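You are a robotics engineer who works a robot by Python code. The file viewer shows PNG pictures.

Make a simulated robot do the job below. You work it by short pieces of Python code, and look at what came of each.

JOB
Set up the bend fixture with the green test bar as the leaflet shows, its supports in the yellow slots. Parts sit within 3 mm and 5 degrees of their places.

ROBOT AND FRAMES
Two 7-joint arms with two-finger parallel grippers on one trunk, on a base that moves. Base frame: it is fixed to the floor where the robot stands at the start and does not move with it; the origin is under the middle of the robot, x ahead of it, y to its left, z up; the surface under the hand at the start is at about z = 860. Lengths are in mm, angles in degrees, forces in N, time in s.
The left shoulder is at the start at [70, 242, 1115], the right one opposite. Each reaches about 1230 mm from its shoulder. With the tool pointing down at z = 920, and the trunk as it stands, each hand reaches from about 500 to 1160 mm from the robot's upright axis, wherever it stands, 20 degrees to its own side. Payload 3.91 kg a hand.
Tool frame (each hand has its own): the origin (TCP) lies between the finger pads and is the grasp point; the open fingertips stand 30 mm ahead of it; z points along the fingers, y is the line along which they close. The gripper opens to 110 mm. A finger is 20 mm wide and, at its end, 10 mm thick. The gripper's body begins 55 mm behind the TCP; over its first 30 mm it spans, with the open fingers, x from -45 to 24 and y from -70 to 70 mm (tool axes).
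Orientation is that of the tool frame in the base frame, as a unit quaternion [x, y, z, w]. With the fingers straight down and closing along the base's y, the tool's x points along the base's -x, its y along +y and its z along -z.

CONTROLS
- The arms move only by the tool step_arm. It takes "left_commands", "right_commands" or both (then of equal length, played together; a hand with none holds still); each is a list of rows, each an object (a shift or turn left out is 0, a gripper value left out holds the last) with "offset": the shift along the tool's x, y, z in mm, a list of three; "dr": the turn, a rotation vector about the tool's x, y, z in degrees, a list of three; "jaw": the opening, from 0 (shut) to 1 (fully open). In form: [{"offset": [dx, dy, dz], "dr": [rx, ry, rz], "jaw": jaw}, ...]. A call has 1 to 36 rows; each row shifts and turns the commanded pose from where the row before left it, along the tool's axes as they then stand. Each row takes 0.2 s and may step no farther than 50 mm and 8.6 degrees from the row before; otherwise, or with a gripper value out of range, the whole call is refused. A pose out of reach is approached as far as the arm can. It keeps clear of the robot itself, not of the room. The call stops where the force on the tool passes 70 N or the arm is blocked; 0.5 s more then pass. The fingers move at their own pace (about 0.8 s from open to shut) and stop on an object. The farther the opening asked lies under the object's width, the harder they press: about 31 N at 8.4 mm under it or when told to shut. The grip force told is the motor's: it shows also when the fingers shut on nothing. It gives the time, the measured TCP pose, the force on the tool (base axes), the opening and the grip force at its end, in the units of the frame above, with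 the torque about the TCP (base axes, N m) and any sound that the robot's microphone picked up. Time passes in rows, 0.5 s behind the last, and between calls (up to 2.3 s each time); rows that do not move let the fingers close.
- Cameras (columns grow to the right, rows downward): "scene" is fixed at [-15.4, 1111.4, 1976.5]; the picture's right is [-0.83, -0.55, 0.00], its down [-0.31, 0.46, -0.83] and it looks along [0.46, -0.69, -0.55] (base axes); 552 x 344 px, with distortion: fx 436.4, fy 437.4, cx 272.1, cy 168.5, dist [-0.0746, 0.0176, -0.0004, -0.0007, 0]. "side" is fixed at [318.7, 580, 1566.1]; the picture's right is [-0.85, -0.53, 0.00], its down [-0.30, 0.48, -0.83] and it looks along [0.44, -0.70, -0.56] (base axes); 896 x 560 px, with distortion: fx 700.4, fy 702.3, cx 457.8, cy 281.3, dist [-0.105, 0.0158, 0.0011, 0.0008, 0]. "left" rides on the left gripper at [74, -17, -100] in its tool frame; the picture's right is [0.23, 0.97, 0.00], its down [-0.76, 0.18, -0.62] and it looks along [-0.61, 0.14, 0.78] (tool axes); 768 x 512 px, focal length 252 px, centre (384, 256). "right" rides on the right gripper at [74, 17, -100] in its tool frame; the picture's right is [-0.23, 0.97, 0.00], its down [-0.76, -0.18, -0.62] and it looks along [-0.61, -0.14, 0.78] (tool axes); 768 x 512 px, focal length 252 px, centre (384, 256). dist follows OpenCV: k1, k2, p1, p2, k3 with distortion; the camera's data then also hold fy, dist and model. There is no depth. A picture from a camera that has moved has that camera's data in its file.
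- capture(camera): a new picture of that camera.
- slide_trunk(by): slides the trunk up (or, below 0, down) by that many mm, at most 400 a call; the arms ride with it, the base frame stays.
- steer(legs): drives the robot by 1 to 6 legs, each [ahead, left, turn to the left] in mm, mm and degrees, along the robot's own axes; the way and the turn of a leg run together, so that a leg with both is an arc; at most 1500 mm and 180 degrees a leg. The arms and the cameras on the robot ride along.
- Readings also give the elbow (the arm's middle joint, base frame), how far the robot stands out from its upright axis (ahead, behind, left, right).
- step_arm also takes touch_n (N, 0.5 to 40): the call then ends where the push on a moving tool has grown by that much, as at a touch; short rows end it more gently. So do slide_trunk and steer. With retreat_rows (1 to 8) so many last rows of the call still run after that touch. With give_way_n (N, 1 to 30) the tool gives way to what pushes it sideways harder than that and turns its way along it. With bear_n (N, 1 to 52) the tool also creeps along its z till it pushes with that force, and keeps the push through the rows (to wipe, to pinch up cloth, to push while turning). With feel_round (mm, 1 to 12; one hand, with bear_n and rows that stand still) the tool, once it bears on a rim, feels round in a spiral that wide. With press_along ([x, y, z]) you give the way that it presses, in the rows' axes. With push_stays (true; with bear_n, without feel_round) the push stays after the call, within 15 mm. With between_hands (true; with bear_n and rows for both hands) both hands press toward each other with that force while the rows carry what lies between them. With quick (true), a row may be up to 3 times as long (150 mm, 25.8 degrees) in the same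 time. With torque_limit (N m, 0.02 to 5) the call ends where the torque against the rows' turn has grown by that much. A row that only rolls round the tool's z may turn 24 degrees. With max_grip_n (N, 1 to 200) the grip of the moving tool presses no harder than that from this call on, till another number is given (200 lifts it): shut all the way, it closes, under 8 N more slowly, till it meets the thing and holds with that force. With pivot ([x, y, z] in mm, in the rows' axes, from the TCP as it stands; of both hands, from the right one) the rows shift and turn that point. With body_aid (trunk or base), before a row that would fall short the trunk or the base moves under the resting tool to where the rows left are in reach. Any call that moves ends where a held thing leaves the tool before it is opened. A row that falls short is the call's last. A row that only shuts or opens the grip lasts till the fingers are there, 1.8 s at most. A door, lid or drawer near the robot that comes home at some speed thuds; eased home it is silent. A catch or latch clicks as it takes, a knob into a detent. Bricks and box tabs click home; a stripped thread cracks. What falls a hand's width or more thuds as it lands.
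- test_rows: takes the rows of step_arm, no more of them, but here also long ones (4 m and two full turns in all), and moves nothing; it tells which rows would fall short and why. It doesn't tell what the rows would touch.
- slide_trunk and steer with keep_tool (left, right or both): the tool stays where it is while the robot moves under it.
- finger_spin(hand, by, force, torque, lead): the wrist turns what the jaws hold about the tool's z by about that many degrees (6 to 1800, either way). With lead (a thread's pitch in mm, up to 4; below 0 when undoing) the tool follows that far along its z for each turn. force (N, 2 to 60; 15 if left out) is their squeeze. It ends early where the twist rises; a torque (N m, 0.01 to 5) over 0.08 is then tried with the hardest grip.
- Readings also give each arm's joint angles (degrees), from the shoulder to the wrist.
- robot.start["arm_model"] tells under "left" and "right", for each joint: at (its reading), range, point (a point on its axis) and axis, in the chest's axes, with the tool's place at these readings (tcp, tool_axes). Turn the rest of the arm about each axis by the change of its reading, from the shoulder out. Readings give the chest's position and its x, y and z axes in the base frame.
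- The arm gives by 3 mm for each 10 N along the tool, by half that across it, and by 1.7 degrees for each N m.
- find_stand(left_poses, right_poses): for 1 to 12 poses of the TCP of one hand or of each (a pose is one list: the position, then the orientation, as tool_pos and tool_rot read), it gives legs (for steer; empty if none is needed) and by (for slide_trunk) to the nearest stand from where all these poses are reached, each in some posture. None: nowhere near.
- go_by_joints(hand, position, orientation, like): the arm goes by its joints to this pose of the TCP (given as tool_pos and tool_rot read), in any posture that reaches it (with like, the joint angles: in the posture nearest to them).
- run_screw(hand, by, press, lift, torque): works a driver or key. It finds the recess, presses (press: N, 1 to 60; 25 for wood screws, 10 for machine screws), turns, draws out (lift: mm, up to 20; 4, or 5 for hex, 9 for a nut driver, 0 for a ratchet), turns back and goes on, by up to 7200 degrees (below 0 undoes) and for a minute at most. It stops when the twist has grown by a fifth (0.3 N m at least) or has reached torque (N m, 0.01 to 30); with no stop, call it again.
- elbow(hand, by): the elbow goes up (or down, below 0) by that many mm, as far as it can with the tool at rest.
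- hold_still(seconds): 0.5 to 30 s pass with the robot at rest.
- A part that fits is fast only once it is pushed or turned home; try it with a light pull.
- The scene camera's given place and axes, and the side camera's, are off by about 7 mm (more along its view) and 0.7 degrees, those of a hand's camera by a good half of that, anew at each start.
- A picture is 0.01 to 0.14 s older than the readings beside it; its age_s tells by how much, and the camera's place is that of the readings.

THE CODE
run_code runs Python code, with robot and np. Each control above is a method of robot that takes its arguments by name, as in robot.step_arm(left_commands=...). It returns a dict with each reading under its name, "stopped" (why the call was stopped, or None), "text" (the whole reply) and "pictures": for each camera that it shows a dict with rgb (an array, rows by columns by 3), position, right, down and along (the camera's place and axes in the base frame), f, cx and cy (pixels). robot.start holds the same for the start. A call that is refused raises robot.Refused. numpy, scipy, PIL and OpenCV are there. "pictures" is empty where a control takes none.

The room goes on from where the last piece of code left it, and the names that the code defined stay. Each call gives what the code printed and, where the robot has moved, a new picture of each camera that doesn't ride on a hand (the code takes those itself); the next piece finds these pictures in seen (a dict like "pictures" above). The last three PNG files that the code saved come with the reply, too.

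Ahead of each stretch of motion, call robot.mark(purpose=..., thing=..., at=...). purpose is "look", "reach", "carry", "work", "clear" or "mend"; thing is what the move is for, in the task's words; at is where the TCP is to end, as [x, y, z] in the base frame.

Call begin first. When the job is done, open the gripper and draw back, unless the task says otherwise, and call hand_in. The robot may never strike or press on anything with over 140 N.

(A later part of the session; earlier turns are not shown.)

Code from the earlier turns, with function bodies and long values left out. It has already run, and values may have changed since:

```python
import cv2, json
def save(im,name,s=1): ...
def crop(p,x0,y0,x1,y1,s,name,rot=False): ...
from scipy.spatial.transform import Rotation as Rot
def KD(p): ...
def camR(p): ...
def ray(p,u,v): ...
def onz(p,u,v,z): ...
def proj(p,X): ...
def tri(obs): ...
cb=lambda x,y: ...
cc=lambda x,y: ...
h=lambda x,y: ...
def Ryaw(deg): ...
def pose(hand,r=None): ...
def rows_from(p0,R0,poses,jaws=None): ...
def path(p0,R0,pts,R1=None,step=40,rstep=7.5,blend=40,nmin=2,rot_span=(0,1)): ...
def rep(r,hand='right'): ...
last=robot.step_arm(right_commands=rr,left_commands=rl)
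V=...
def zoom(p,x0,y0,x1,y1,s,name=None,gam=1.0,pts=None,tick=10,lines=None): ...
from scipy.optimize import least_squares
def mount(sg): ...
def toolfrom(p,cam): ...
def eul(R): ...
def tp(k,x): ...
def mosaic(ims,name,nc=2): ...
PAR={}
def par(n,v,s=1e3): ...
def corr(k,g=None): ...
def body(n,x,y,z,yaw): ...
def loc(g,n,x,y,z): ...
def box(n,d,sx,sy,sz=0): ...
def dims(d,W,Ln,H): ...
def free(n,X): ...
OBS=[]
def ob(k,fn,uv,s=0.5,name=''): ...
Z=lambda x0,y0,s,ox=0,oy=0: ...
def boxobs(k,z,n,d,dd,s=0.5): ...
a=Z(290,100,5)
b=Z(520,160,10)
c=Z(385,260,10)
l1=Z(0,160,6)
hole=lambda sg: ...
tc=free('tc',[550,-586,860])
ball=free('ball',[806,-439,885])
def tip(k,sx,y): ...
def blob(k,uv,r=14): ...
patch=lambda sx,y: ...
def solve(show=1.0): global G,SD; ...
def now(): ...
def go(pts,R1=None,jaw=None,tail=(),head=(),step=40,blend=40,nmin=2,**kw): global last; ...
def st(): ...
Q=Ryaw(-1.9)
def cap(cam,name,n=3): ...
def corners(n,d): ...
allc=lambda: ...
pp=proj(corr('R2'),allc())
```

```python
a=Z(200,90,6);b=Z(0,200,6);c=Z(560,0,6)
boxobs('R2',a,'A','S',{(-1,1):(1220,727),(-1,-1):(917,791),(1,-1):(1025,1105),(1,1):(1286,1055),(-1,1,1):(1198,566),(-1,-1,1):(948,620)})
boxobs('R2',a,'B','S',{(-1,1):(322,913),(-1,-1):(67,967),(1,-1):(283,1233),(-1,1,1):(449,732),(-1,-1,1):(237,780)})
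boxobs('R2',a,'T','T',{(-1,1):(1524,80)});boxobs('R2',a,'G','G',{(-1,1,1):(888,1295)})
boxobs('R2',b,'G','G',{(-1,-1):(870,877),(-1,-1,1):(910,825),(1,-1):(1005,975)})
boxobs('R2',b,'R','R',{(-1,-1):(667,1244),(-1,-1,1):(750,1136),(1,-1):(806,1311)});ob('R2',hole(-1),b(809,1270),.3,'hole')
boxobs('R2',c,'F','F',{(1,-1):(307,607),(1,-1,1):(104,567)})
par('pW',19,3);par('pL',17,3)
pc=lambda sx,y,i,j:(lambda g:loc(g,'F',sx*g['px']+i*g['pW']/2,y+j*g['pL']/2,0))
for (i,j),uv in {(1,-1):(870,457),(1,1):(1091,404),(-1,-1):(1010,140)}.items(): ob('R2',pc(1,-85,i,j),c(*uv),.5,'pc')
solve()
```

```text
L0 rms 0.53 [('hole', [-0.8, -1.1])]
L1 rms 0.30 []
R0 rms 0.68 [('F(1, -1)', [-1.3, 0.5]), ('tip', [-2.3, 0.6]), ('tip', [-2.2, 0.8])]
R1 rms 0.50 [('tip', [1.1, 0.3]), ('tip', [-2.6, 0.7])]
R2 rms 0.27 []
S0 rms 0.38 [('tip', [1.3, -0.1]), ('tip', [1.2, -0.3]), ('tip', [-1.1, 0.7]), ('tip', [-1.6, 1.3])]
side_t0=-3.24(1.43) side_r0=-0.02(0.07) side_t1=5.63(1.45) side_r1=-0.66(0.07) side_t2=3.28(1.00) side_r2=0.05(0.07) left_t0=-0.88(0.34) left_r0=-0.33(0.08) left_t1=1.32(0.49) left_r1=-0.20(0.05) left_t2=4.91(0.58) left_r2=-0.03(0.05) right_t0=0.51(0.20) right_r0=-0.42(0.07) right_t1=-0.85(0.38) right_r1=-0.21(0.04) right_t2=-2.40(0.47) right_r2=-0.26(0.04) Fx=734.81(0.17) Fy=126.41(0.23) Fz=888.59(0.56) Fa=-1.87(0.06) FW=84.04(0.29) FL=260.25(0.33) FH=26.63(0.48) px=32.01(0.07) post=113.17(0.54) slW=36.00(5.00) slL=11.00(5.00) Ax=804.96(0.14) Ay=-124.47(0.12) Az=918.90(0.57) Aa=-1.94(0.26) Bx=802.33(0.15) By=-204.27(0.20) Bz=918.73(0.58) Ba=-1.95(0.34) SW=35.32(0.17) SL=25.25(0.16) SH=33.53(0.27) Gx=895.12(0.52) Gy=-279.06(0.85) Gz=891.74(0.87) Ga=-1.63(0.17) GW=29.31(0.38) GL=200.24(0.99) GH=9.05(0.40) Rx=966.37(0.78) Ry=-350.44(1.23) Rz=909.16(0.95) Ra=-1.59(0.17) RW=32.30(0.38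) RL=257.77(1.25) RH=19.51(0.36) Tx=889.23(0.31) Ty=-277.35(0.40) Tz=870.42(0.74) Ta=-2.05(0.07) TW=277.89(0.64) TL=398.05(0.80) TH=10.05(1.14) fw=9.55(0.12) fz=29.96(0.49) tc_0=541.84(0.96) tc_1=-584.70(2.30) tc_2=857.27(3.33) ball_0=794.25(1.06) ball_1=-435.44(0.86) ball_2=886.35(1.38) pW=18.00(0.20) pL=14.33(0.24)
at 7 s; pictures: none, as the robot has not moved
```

```python
par('fo',0,1.5);PAR['fz'][2]=1.5
def tip(k,sx,y): return lambda g:tp(k,[sx*g['fw'],y+np.sign(y)*g['fo'],g['fz']])
OBS[:]=[o for o in OBS if o[4]!='tip']
ob('R0',tip('R0',1,-55),Z(250,210,8)(323,151),.4,'tip');ob('R0',tip('R0',-1,-55),Z(250,210,8)(429,344),.4,'tip')
ob('R0',tip('R0',1,55),Z(460,170,8,640)(787,149),.4,'tip');ob('R0',tip('R0',-1,55),Z(460,170,8,640)(789,385),.6,'tip')
ob('R1',tip('R1',1,-33),Z(280,210,8,0,640)(351,731),.4,'tip');ob('R1',tip('R1',-1,-33),Z(280,210,8,0,640)(441,932),.4,'tip')
ob('R1',tip('R1',1,33),Z(420,180,8,640,640)(788,777),.4,'tip')
ob('S0',tip('R0',-1,-55),Z(600,115,8)(321,311),.5,'tip');ob('S0',tip('R0',1,-55),Z(600,115,8)(409,334),.5,'tip')
ob('S0',tip('R1',1,33),Z(380,220,8,640)(787,447),.5,'tip');ob('S0',tip('R1',-1,33),Z(380,220,8,640)(848,402),.5,'tip')
ob('S0',tip('L0',1,-55),Z(240,195,8,0,640)(374,1185),.7,'tip');ob('S0',tip('L1',1,-55),Z(170,480,8,640,640)(1022,1228),.7,'tip')
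ob('L0',tip('L0',1,-55),h(571,364),.7,'tip');ob('L0',tip('L0',1,55),h(962,447),.7,'tip');ob('L0',tip('L0',-1,55),h(934,496),.7,'tip')
solve()
Q=Ryaw(-91.9)
tgt=[G['Ax'],G['Ay'],G['Az']+9]; assert np.linalg.norm(np.array(tgt)-[805,-124.5,928])<3
robot.mark(purpose='mend',thing='first support',at=[float(v) for v in tgt])
go([tgt],Q)
cap('right','R3'); zoom(V['R3'],250,80,620,320,4,'a.png',.6,proj(corr('R3'),allc()))
```

```text
L0 rms 0.53 [('tip', [1.1, 0.9])]
L1 rms 0.27 []
R0 rms 0.38 [('A(1, -1)', [-1.1, -0.2])]
R1 rms 0.25 []
R2 rms 0.29 []
S0 rms 0.27 []
side_t0=-1.43(1.36) side_r0=-0.10(0.07) side_t1=6.18(1.70) side_r1=-0.58(0.07) side_t2=2.78(1.21) side_r2=-0.00(0.06) left_t0=-1.16(0.36) left_r0=-0.18(0.08) left_t1=1.26(0.91) left_r1=-0.26(0.05) left_t2=2.62(1.14) left_r2=-0.09(0.05) right_t0=0.40(0.15) right_r0=-0.30(0.06) right_t1=-0.54(0.85) right_r1=-0.19(0.04) right_t2=-4.16(1.08) right_r2=-0.21(0.04) Fx=734.24(0.17) Fy=126.45(0.20) Fz=890.05(1.36) Fa=-1.87(0.06) FW=84.02(0.29) FL=260.01(0.36) FH=26.92(0.50) px=31.99(0.07) post=113.23(0.53) slW=36.00(5.00) slL=11.00(5.00) Ax=804.70(0.14) Ay=-124.45(0.12) Az=920.11(1.36) Aa=-1.84(0.26) Bx=802.03(0.15) By=-204.46(0.20) Bz=920.18(1.37) Ba=-1.88(0.33) SW=35.50(0.17) SL=25.40(0.16) SH=33.48(0.27) Gx=895.08(0.51) Gy=-279.43(0.84) Gz=893.37(1.51) Ga=-1.53(0.17) GW=29.36(0.38) GL=201.40(0.98) GH=8.96(0.41) Rx=965.26(0.76) Ry=-348.95(1.20) Rz=912.05(1.56) Ra=-1.64(0.17) RW=32.20(0.37) RL=257.88(1.22) RH=19.38(0.36) Tx=889.31(0.31) Ty=-277.27(0.40) Tz=871.55(1.44) Ta=-1.97(0.07) TW=278.27(0.61) TL=398.49(0.80) TH=9.63(1.13) fw=9.54(0.11) fz=29.74(1.33) tc_0=541.87(0.96) tc_1=-585.62(2.31) tc_2=857.85(3.55) ball_0=794.46(1.05) ball_1=-435.68(0.86) ball_2=887.73(1.84) pW=17.99(0.20) pL=14.35(0.24) fo=1.35(0.14)
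t 10.4 stop None pos [ 803.92 -122.8   928.78] eul [ -0.21  -0.17 -92.11] F [-0.3, -0.1, 0.0] T [0.02, -0.01, 0.01] open 66.1 grip 0.0
at 10 s; pictures: scene, side, a.png
```

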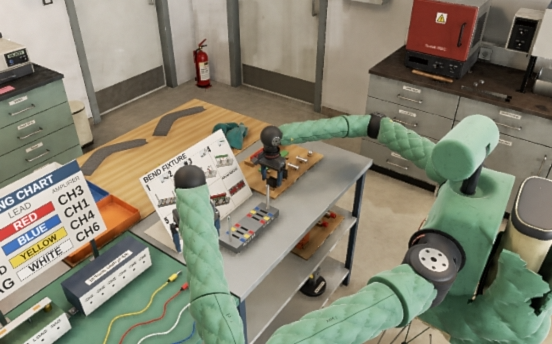

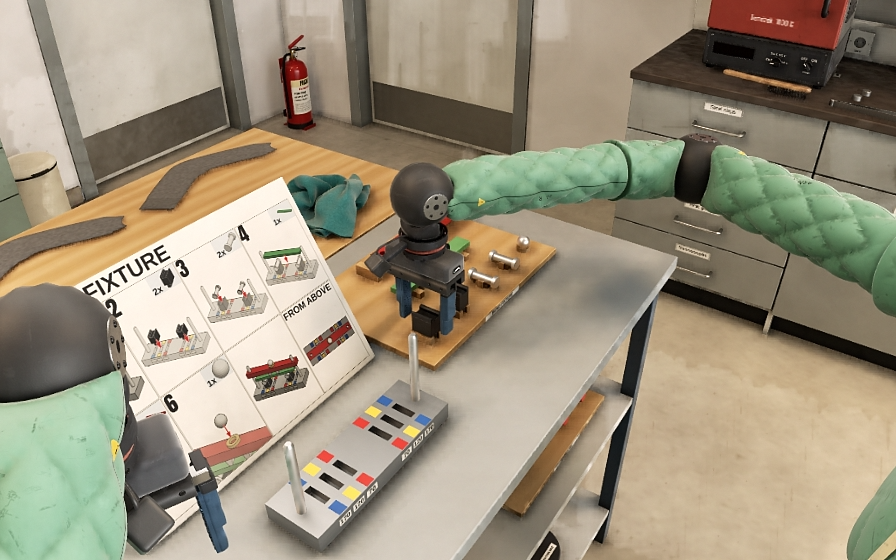

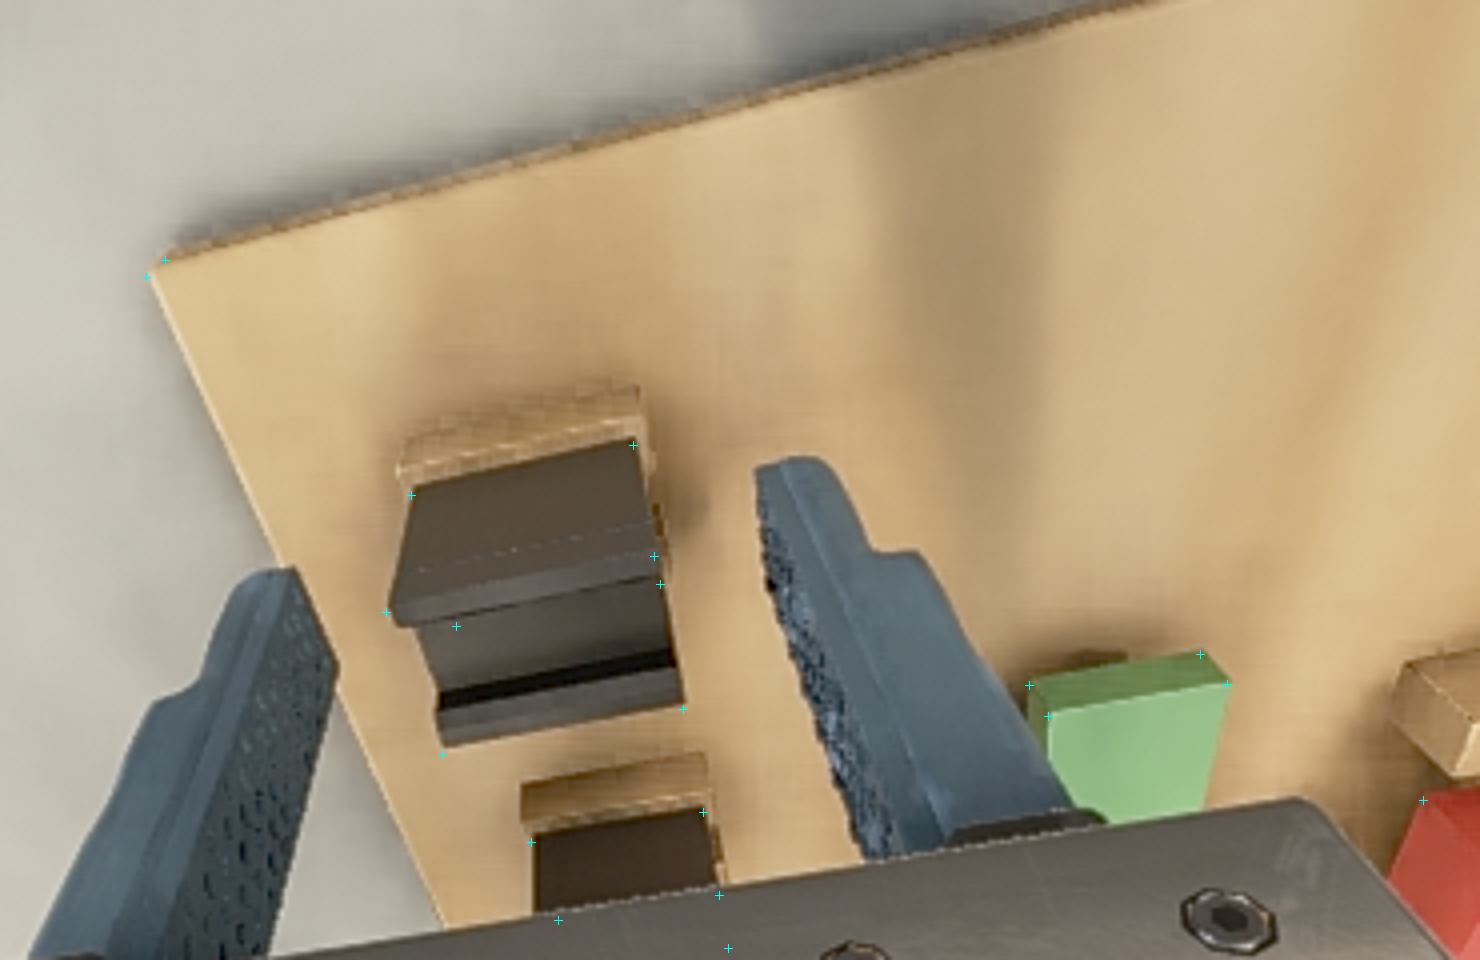

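```python
def comp(c,m,t): 
    return c[0]+c[1].apply(m[1].inv().apply(np.array(t[0])-m[0])), c[1]*m[1].inv()*t[1]
cm=V['R0']['tool']
for m,t,k in [(pose('right',robot.start),([815,-126,1000],Ryaw(-91.5)),'R1'),(V['R1']['tool'],([804.4,-125.2,928],Ryaw(-1.9)),'R2'),(V['R2']['tool'],(tgt,Q),'R3')]:
    cm=comp(cm,m,t); print(k,'chain',cm[0],eul(cm[1]),'actual',V[k]['tool'][0],eul(V[k]['tool'][1]))
robot.mark(purpose='reach',thing='first support',at=[float(v) for v in tgt])
last=robot.step_arm(right_commands=[{'jaw':0}]); st()
cap('right','R4'); zoom(V['R4'],300,150,480,320,8,'a.png',.6,proj(corr('R4'),allc()))
```

```text
R1 chain [ 815.06 -127.09 1001.19] [  0.21   0.03 -91.37] actual [ 813.31 -126.49 1003.74] [  0.13   0.17 -91.33]
R2 chain [ 806.26 -125.98  925.43] [-0.14 -0.09 -1.94] actual [ 804.84 -126.13  926.36] [-0.08 -0.11 -1.69]
R3 chain [ 806.13 -124.3   928.18] [ -0.02  -0.05 -92.14] actual [ 803.92 -122.8   928.78] [ -0.21  -0.17 -92.11]
t 11.7 stop None pos [ 804.19 -122.84  928.4 ] eul [ -0.18  -0.19 -92.08] F [-0.9, -0.9, -0.6] T [-0.05, 0.02, -0.02] open 35.7 grip 31.5
   left_mean force [0.09, -0.11, 0.1]
   right_mean force [0.16, -0.01, 0.24]
at 12 s; pictures: scene, side, a.png
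```

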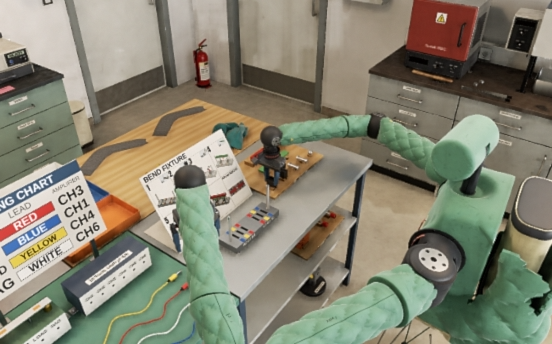

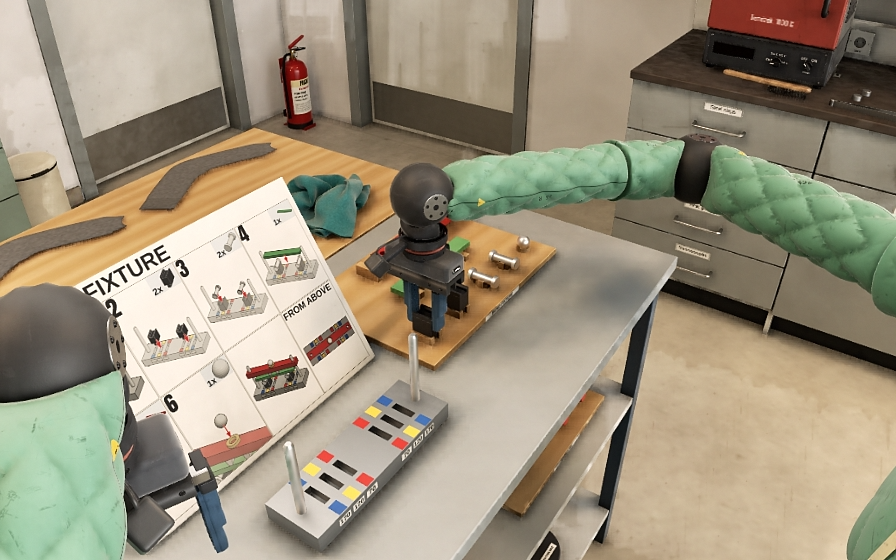

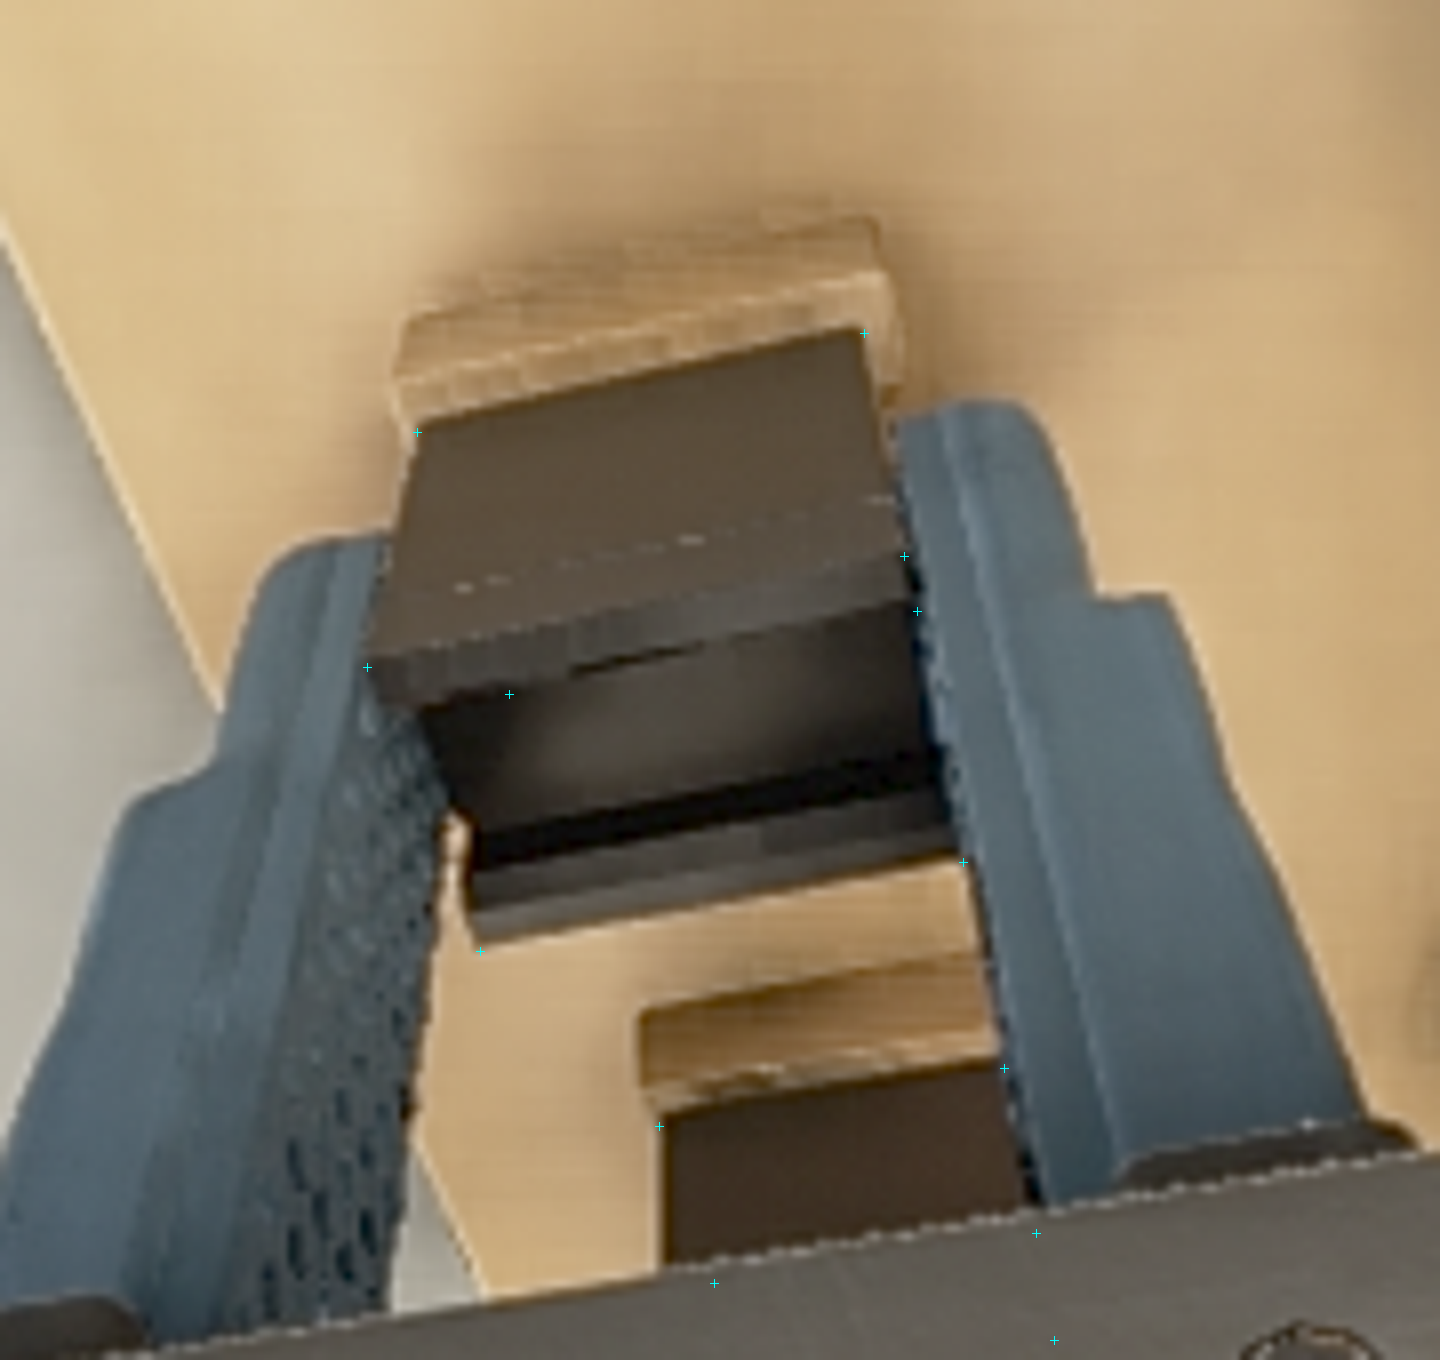

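```python
sl=loc(G,'F',0,60,0)
robot.mark(purpose='carry',thing='first support',at=[float(sl[0]),float(sl[1]+1.2),932])
go([[804.2,-122.8,995],[797,30,995],[sl[0]+2,sl[1]-8,990],[sl[0],sl[1]+1.2,959]],Q,blend=35,step=35)
cap('right','R5');cap('side','S5');cap('left','L5')
def fixpts(): return [loc(G,'F',i*G['slW']/2,y+j*G['slL']/2,0) for y in(-85,-60,-35,35,60,85) for i in(-1,1) for j in(-1,1)]+[pc(sx,y,i,j)(G) for sx in(-1,1) for y in(-85,-60,-35,35,60,85) for i in(-1,1) for j in(-1,1)]+corners('F','F')
zoom(V['R5'],230,40,520,320,5,'a.png',.7,proj(corr('R5'),fixpts()))
zoom(V['S5'],260,380,420,540,8,'b.png',.7)
```

```text
t 14.7 stop None pos [737.14 187.46 959.12] eul [  0.09  -0.11 -92.04] F [-0.6, 1.1, -2.7] T [0.03, 0.0, 0.0] open 35.7 grip 30.9
at 15 s; pictures: scene, side, a.png, b.png
```

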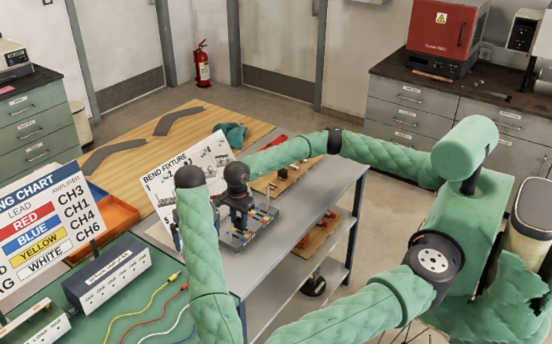

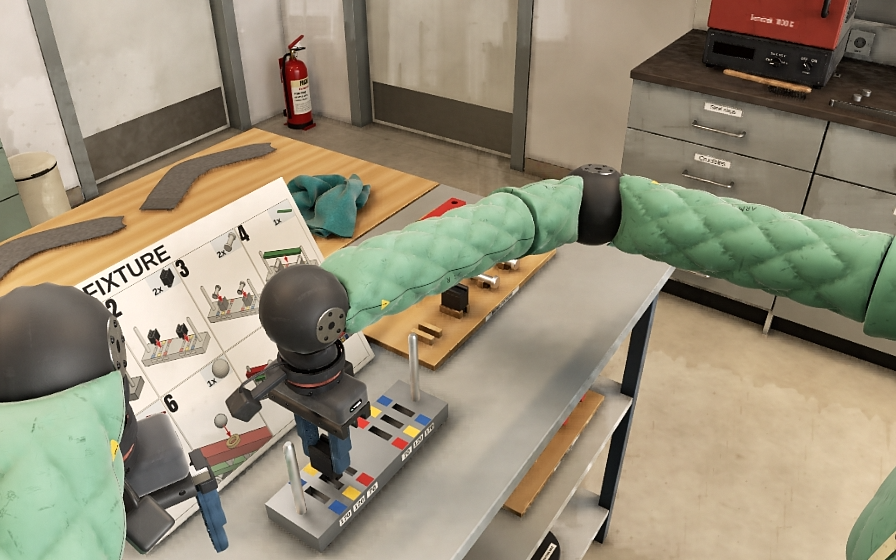

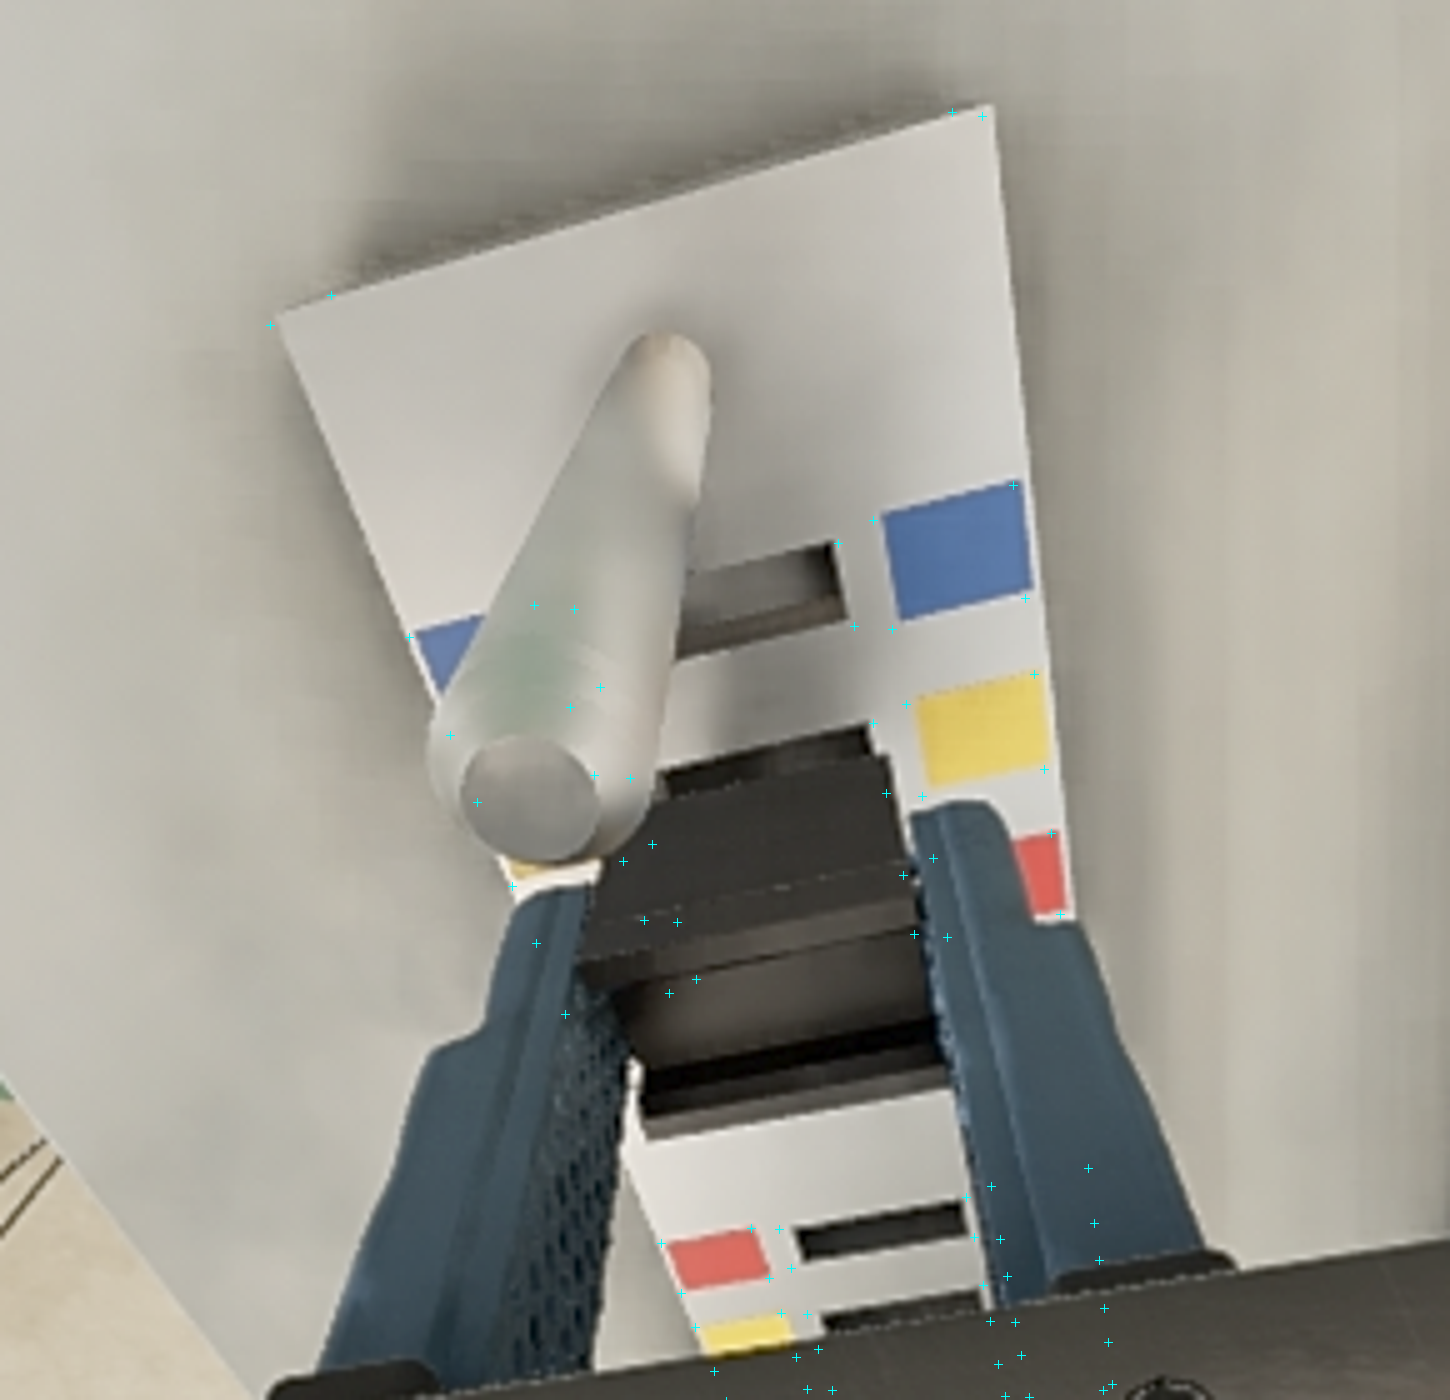

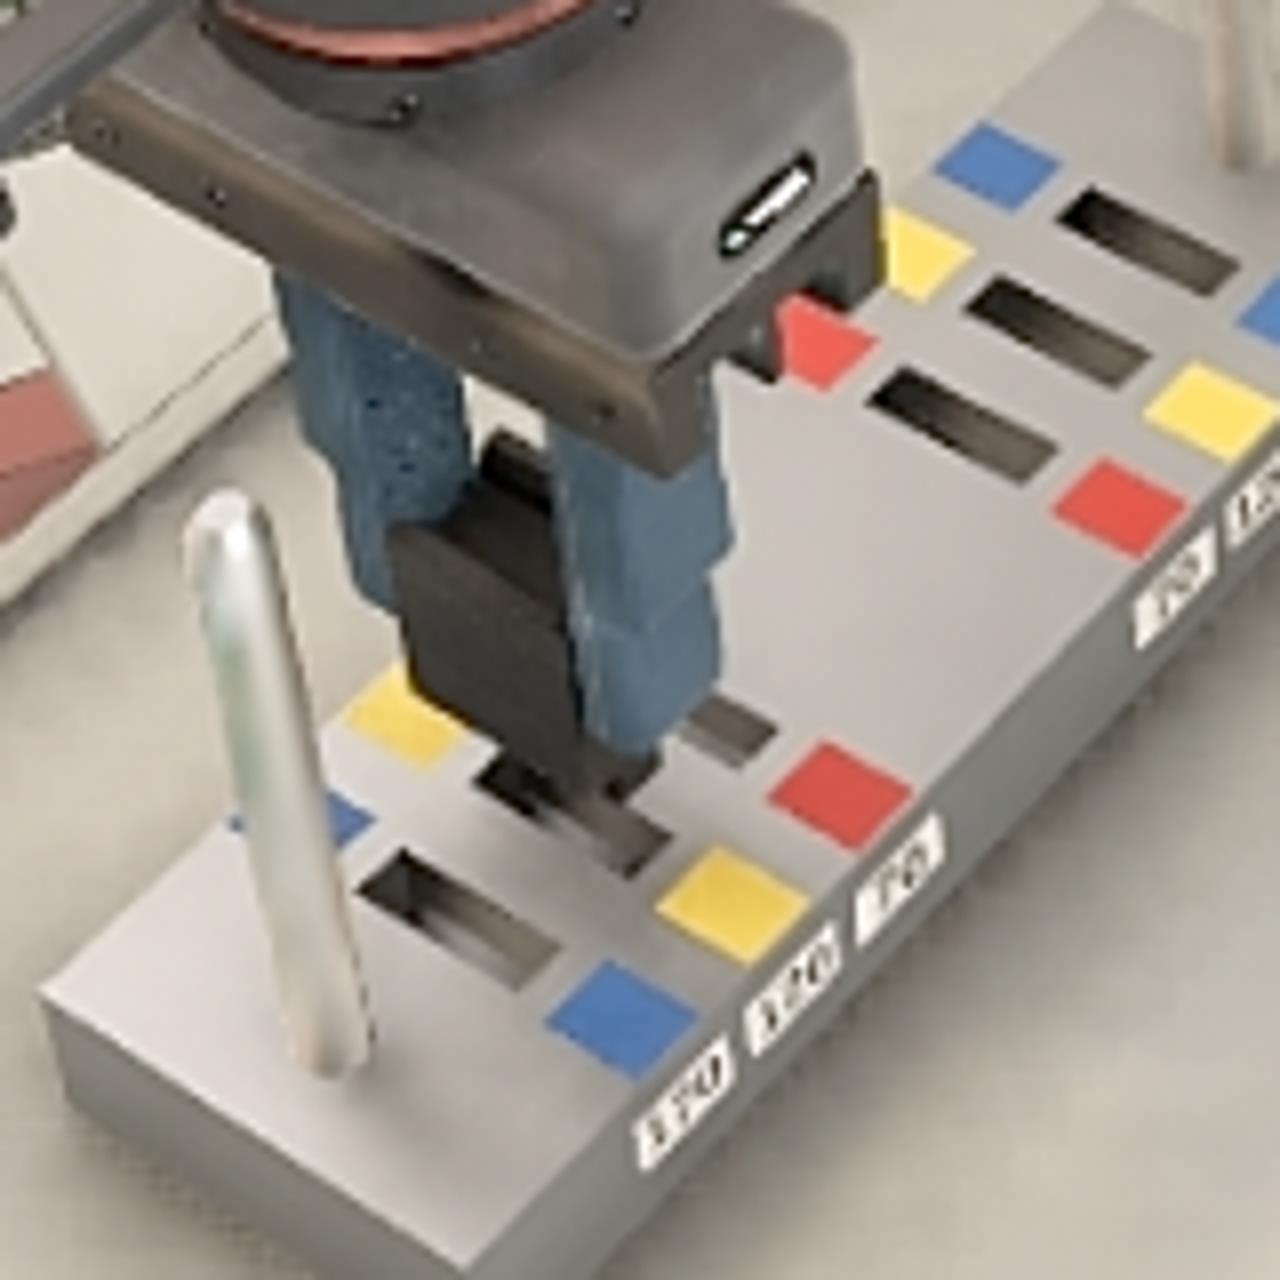

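```python
def vpar(k):
    for i in range(3): par(f'{k}_t{i}',0,.5); par(f'{k}_r{i}',0,.05)
def vtool(k,g):
    t,R=V[k]['tool']
    if f'{k}_t0' in g: return t+np.array([g[f'{k}_t{i}'] for i in range(3)]),Rot.from_rotvec([g[f'{k}_r{i}'] for i in range(3)],degrees=True)*R
    return t,R
corr0=corr
def corr(k,g=None):
    g=g or G; p=corr0(k,g)
    if isinstance(k,str) and f'{k}_t0' in g:
        t0,R0=V[k]['tool'];t1,R1=vtool(k,g);D=R1*R0.inv();M=D.apply(camR(p))
        p=dict(p,position=t1+D.apply(p['position']-t0),right=M[0],down=M[1],along=M[2])
    return p
for k in ['R0','R1','R2','R3','R4','R5','L0','L1']: vpar(k)
a=Z(250,80,4)
boxobs('R3',a,'A','S',{(-1,1):(389,606),(1,1):(656,550),(1,-1):(686,703),(-1,-1):(443,748),(-1,1,1):(414,488),(1,1,1):(635,438)})
boxobs('R3',a,'B','S',{(-1,1,1):(533,836),(1,1,1):(704,806)});boxobs('R3',a,'G','G',{(1,1):(1231,681),(-1,1):(1050,714),(1,1,1):(1204,650),(-1,1,1):(1031,682)});boxobs('R3',a,'T','T',{(-1,1):(148,271)})
a=Z(300,150,8)
boxobs('R4',a,'B','S',{(-1,1,1):(660,1117),(1,1,1):(1003,1060)})
def held(n,X,yaw=90):
    for i in range(3): par(f'{n}_{i}',X[i],5); par(f'{n}_r{i}',0,.3)
def hp(k,n,x,y,z):
    def f(g):
        t,R=vtool(k,g); v=np.array([y(g) if callable(y) else y,x(g) if callable(x) else x,-(z(g) if callable(z) else z)])
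        return t+R.apply(np.array([g[f'{n}_{i}'] for i in range(3)])+Rot.from_rotvec([g[f'{n}_r{i}'] for i in range(3)],degrees=True).apply(v))
    return f
def hbox(k,n,d,sx,sy,sz=0): return hp(k,n,lambda g:sx*g[d+'W']/2,lambda g:sy*g[d+'L']/2,lambda g:-sz*g[d+'H'])
def hobs(k,z,n,d,dd,s=.5,kt=None):
    for key,uv in dd.items(): ob(k,hbox(kt or k,n,d,*key),z(*uv),s,n+str(key))
held('hA',[-1.2,0,8.3])
hobs('R4',a,'hA','S',{(-1,1):(366,660),(1,1):(904,550),(-1,-1):(477,947),(1,-1):(962,857),(-1,1,1):(418,427),(1,1,1):(861,327)})
a=Z(230,40,5)
hobs('R5',a,'hA','S',{(-1,1):(578,963),(1,1):(915,894),(-1,-1):(648,1141),(1,-1):(951,1086),(1,1,1):(888,754)})
boxobs('R5',a,'F','F',{(-1,1):(277,317),(1,1):(993,106)})
for key,uv in {(1,85,1,1):(1022,479),(1,85,-1,1):(881,514),(1,85,-1,-1):(900,622),(1,85,1,-1):(1034,589),(1,60,1,1):(1042,667),(1,60,-1,1):(915,697),(1,60,-1,-1):(930,789),(1,60,1,-1):(1052,762),(-1,85,-1,1):(414,632),(-1,-35,-1,1):(666,1242),(-1,-35,1,1):(756,1228),(-1,-35,1,-1):(772,1276),(-1,-35,-1,-1):(687,1290)}.items(): ob('R5',pc(*key),a(*uv),.4,'pc')
sc=lambda y,i,j:(lambda g:loc(g,'F',i*g['slW']/2,y+j*g['slL']/2,0))
for key,uv in {(85,1,1):(834,541),(85,1,-1):(850,617),(60,1,1):(868,722),(-35,-1,1):(794,1227),(-35,1,1):(962,1200),(-35,1,-1):(968,1235),(-35,-1,-1):(804,1261)}.items(): ob('R5',sc(*key),a(*uv),.4,'sc')
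b=Z(260,380,8)
for key,uv in {(85,1,1):(357,893),(85,1,-1):(403,847),(85,-1,-1):(562,943),(85,-1,1):(518,990),(-35,1,1):(866,402),(-35,1,-1):(904,366),(-35,-1,-1):(1061,448),(-35,-1,1):(1025,484),(-60,1,1):(964,309),(-60,1,-1):(998,275),(-60,-1,-1):(1153,354),(-60,-1,1):(1119,389)}.items(): ob('S0',sc(*key),b(*uv),.4,'sc')
hobs('S0',b,'hA','S',{(1,1):(385,527),(1,1,1):(411,690)},.6,'R5')
par('postH',113,10);par('postY',113,5)
ptop=lambda sg:(lambda g:loc(g,'F',0,sg*g['postY'],g['postH']))
ob('R5',ptop(1),a(530,797),.5,'ptop');ob('S0',ptop(1),b(222,505),.7,'ptop');ob('S0',ptop(-1),Z(385,260,10)(279,742),.7,'ptop')
solve()
def infix(X):
    a=np.radians(G['Fa']);d=np.array(X)-loc(G,'F',0,0,0);return np.array([np.cos(a)*d[0]+np.sin(a)*d[1],-np.sin(a)*d[0]+np.cos(a)*d[1],d[2]])
print('tongue in fixture',infix(hp('R5','hA',0,0,-G['SH']-13)(G)),'body bottom',infix(hp('R5','hA',0,0,-G['SH'])(G)))
```

```text
L0 rms 0.33 []
L1 rms 0.32 [('F(-1, -1)', [-1.0, -0.3]), ('G(-1, -1)', [-1.1, 0.0])]
R0 rms 0.29 []
R1 rms 0.20 []
R2 rms 0.26 []
R3 rms 0.18 []
R4 rms 0.10 []
R5 rms 0.20 []
S0 rms 0.23 []
side_t0=-1.98(1.32) side_r0=-0.04(0.07) side_t1=5.66(1.65) side_r1=-0.61(0.07) side_t2=2.04(1.16) side_r2=-0.01(0.07) left_t0=-1.01(0.52) left_r0=-0.12(0.11) left_t1=1.04(0.97) left_r1=-0.27(0.07) left_t2=2.30(1.25) left_r2=-0.17(0.06) right_t0=0.16(0.29) right_r0=-0.47(0.08) right_t1=-0.07(0.85) right_r1=-0.17(0.05) right_t2=-3.85(1.09) right_r2=-0.22(0.05) Fx=734.06(0.25) Fy=127.03(0.26) Fz=889.84(1.33) Fa=-1.93(0.05) FW=84.01(0.25) FL=260.00(0.28) FH=26.90(0.48) px=32.00(0.06) post=112.84(0.55) slW=32.38(0.21) slL=9.84(0.22) Ax=804.54(0.17) Ay=-124.19(0.24) Az=919.57(1.33) Aa=-1.90(0.21) Bx=801.86(0.19) By=-204.42(0.29) Bz=919.42(1.34) Ba=-1.80(0.31) SW=35.52(0.13) SL=25.40(0.13) SH=33.99(0.22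) Gx=894.63(0.48) Gy=-278.94(0.80) Gz=892.93(1.46) Ga=-1.71(0.16) GW=29.62(0.25) GL=200.80(0.88) GH=9.09(0.31) Rx=965.04(0.84) Ry=-348.92(1.30) Rz=911.14(1.59) Ra=-1.82(0.18) RW=32.30(0.38) RL=257.43(1.26) RH=19.46(0.36) Tx=889.29(0.39) Ty=-277.19(0.44) Tz=870.80(1.39) Ta=-2.00(0.07) TW=279.14(0.72) TL=399.05(0.80) TH=9.30(1.10) fw=9.53(0.11) fz=29.96(1.28) tc_0=541.23(0.99) tc_1=-586.16(2.33) tc_2=856.68(3.54) ball_0=794.20(1.08) ball_1=-435.89(0.87) ball_2=886.67(1.83) pW=17.93(0.13) pL=14.12(0.15) fo=1.37(0.17) R0_t0=-0.10(0.29) R0_r0=0.01(0.05) R0_t1=0.10(0.28) R0_r1=-0.02(0.05) R0_t2=-0.06(0.33) R0_r2=-0.00(0.04) R1_t0=0.15(0.26) R1_r0=0.02(0.05) R1_t1=0.06(0.27) R1_r1=-0.01(0.05) R1_t2=-0.05(0.29) R1_r2=0.02(0.04) R2_t0=-0.49(0.32) R2_r0=0.00(0.05) R2_t1=0.81(0.33) R2_r1=0.01(0.05) R2_t2=-0.10(0.27) R2_r2=-0.02(0.04) R3_t0=-0.25(0.27) R3_r0=-0.01(0.05) R3_t1=-0.25(0.29) R3_r1=0.01(0.05) R3_t2=0.17(0.32) R3_r2=-0.00(0.05) R4_t0=0.07(0.33) R4_r0=-0.00(0.05) R4_t1=-0.13(0.42) R4_r1=0.00(0.05) R4_t2=0.14(0.42) R4_r2=0.00(0.05) R5_t0=-0.96(0.35) R5_r0=0.00(0.05) R5_t1=-0.20(0.29) R5_r1=0.01(0.05) R5_t2=-0.07(0.32) R5_r2=-0.00(0.04) L0_t0=-0.00(0.43) L0_r0=-0.01(0.05) L0_t1=-0.13(0.42) L0_r1=-0.02(0.05) L0_t2=0.11(0.46) L0_r2=-0.02(0.04) L1_t0=0.09(0.42) L1_r0=0.02(0.05) L1_t1=0.09(0.42) L1_r1=0.01(0.05) L1_t2=-0.13(0.46) L1_r2=0.02(0.04) hA_0=-1.42(0.41) hA_r0=0.01(0.22) hA_1=0.18(0.28) hA_r1=0.05(0.24) hA_2=8.86(1.39) hA_r2=0.02(0.21) postH=112.67(0.57) postY=112.16(0.28)
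tongue in fixture [ 0.33 58.77 13.36] body bottom [ 0.31 58.78 26.36]
at 15 s; pictures: none, as the robot has not moved
```

```python
p0,R0=now()
go([p0+[-0.3,1.2,-7],p0+[-0.3,1.2,-28.5]],Q,step=4,blend=3,touch_n=5)
print(last['text'][:300])
cap('right','R6');cap('side','S6')
mosaic([zoom(V['R6'],280,70,500,300,4,gam=.7,pts=proj(corr('R6'),fixpts())),zoom(V['S6'],270,410,390,530,7,gam=.7)],'a.png')
```

```text
t 17.1 stop stopped in row 9 (right hand): the force on the tool changed by as much as was asked; the commanded pose now lies on the row's line, as far along as the tool got pos [735.84 189.18 936.07] eul [ -0.    -0.21 -91.98] F [-0.8, -1.4, -0.9] T [-0.06, 0.06, 0.02] open 35.7 grip 30.1
   stopped in row 9 (right hand) the force on the tool changed by as much as was asked; the commanded pose now lies on the row's line, as far along as the tool got
time: 17.1
left_tool_pos: [677.8, 451.9, 1111.1]
left_tool_rot: [0.215, 0.977, 0.001, -0.001]
left_ft_force: [-0.6, 0.7, -0.1]
left_wrist_torque: [0.04, 0.0, 0.0]
left_opening: 109.9
left_grasp_force: 0.0
left_joint angles: [98.5, 69.6, -78.3, 109.8, -80.8, 107.2, -162.9]
left_elbow: [291.4, 735.7,
at 17 s; pictures: scene, side, a.png
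```

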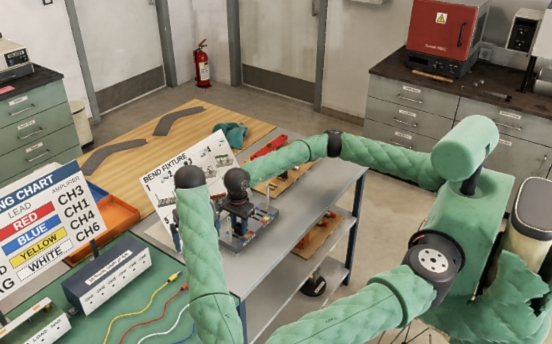

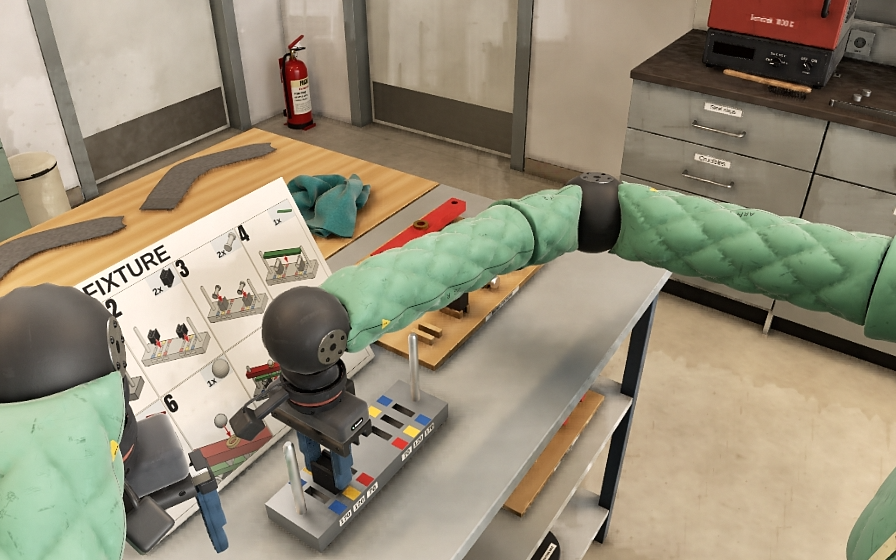

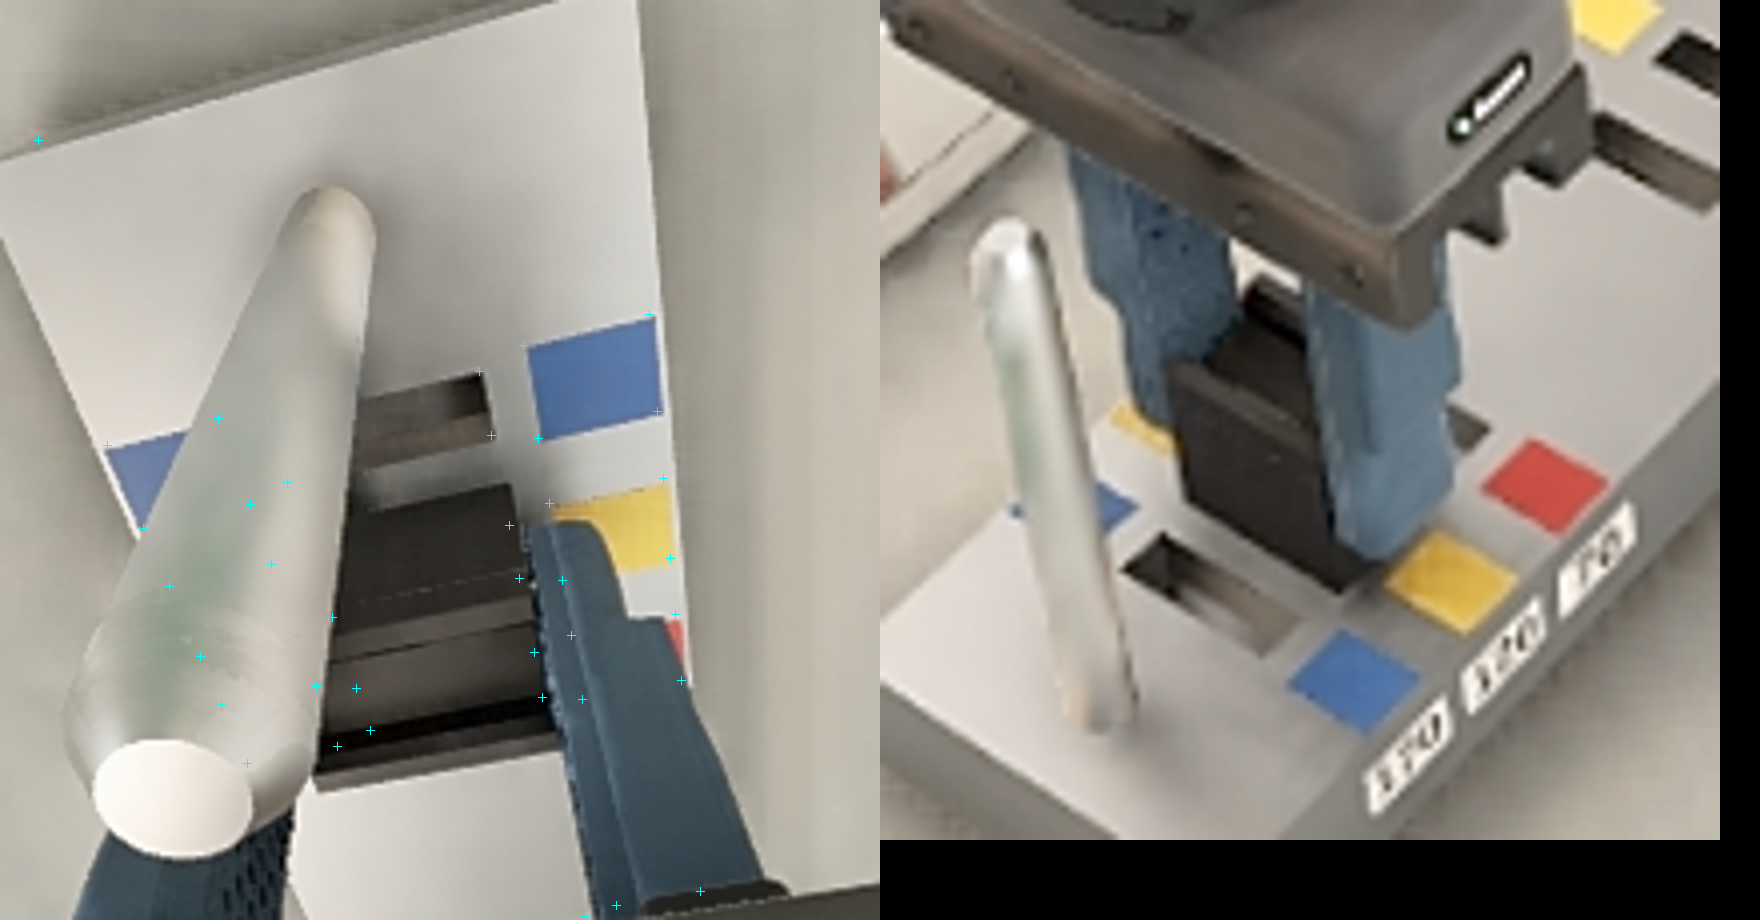

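```python
robot.mark(purpose='work',thing='first support',at=[735.8,188.7,932.7])
last=robot.step_arm(right_commands=[{'offset':[-0.5,0,0]},{},{},{}],bear_n=10); st()
cap('right','R7');cap('side','S7')
def seat(y): return [loc(G,'F',i*G['SW']/2,y+j*G['SL']/2,k*G['SH']) for i in(-1,1) for j in(-1,1) for k in(0,1)]
mosaic([zoom(V['R7'],280,70,500,300,4,gam=.7,pts=proj(corr('R7'),fixpts()[24:]+seat(60))),zoom(V['S7'],270,410,390,530,7,gam=.7,pts=proj(corr('S0'),seat(60)))],'a.png')
```

```text
t 18.0 stop None pos [735.31 187.92 934.72] eul [ -0.16  -0.21 -92.1 ] F [-1.7, -2.1, 8.1] T [-0.18, 0.18, 0.0] open 35.7 grip 31.5
   left_mean force [0.1, 0.0, -0.06]
   right_mean force [-0.04, -1.67, 7.03]
at 18 s; pictures: scene, side, a.png
```

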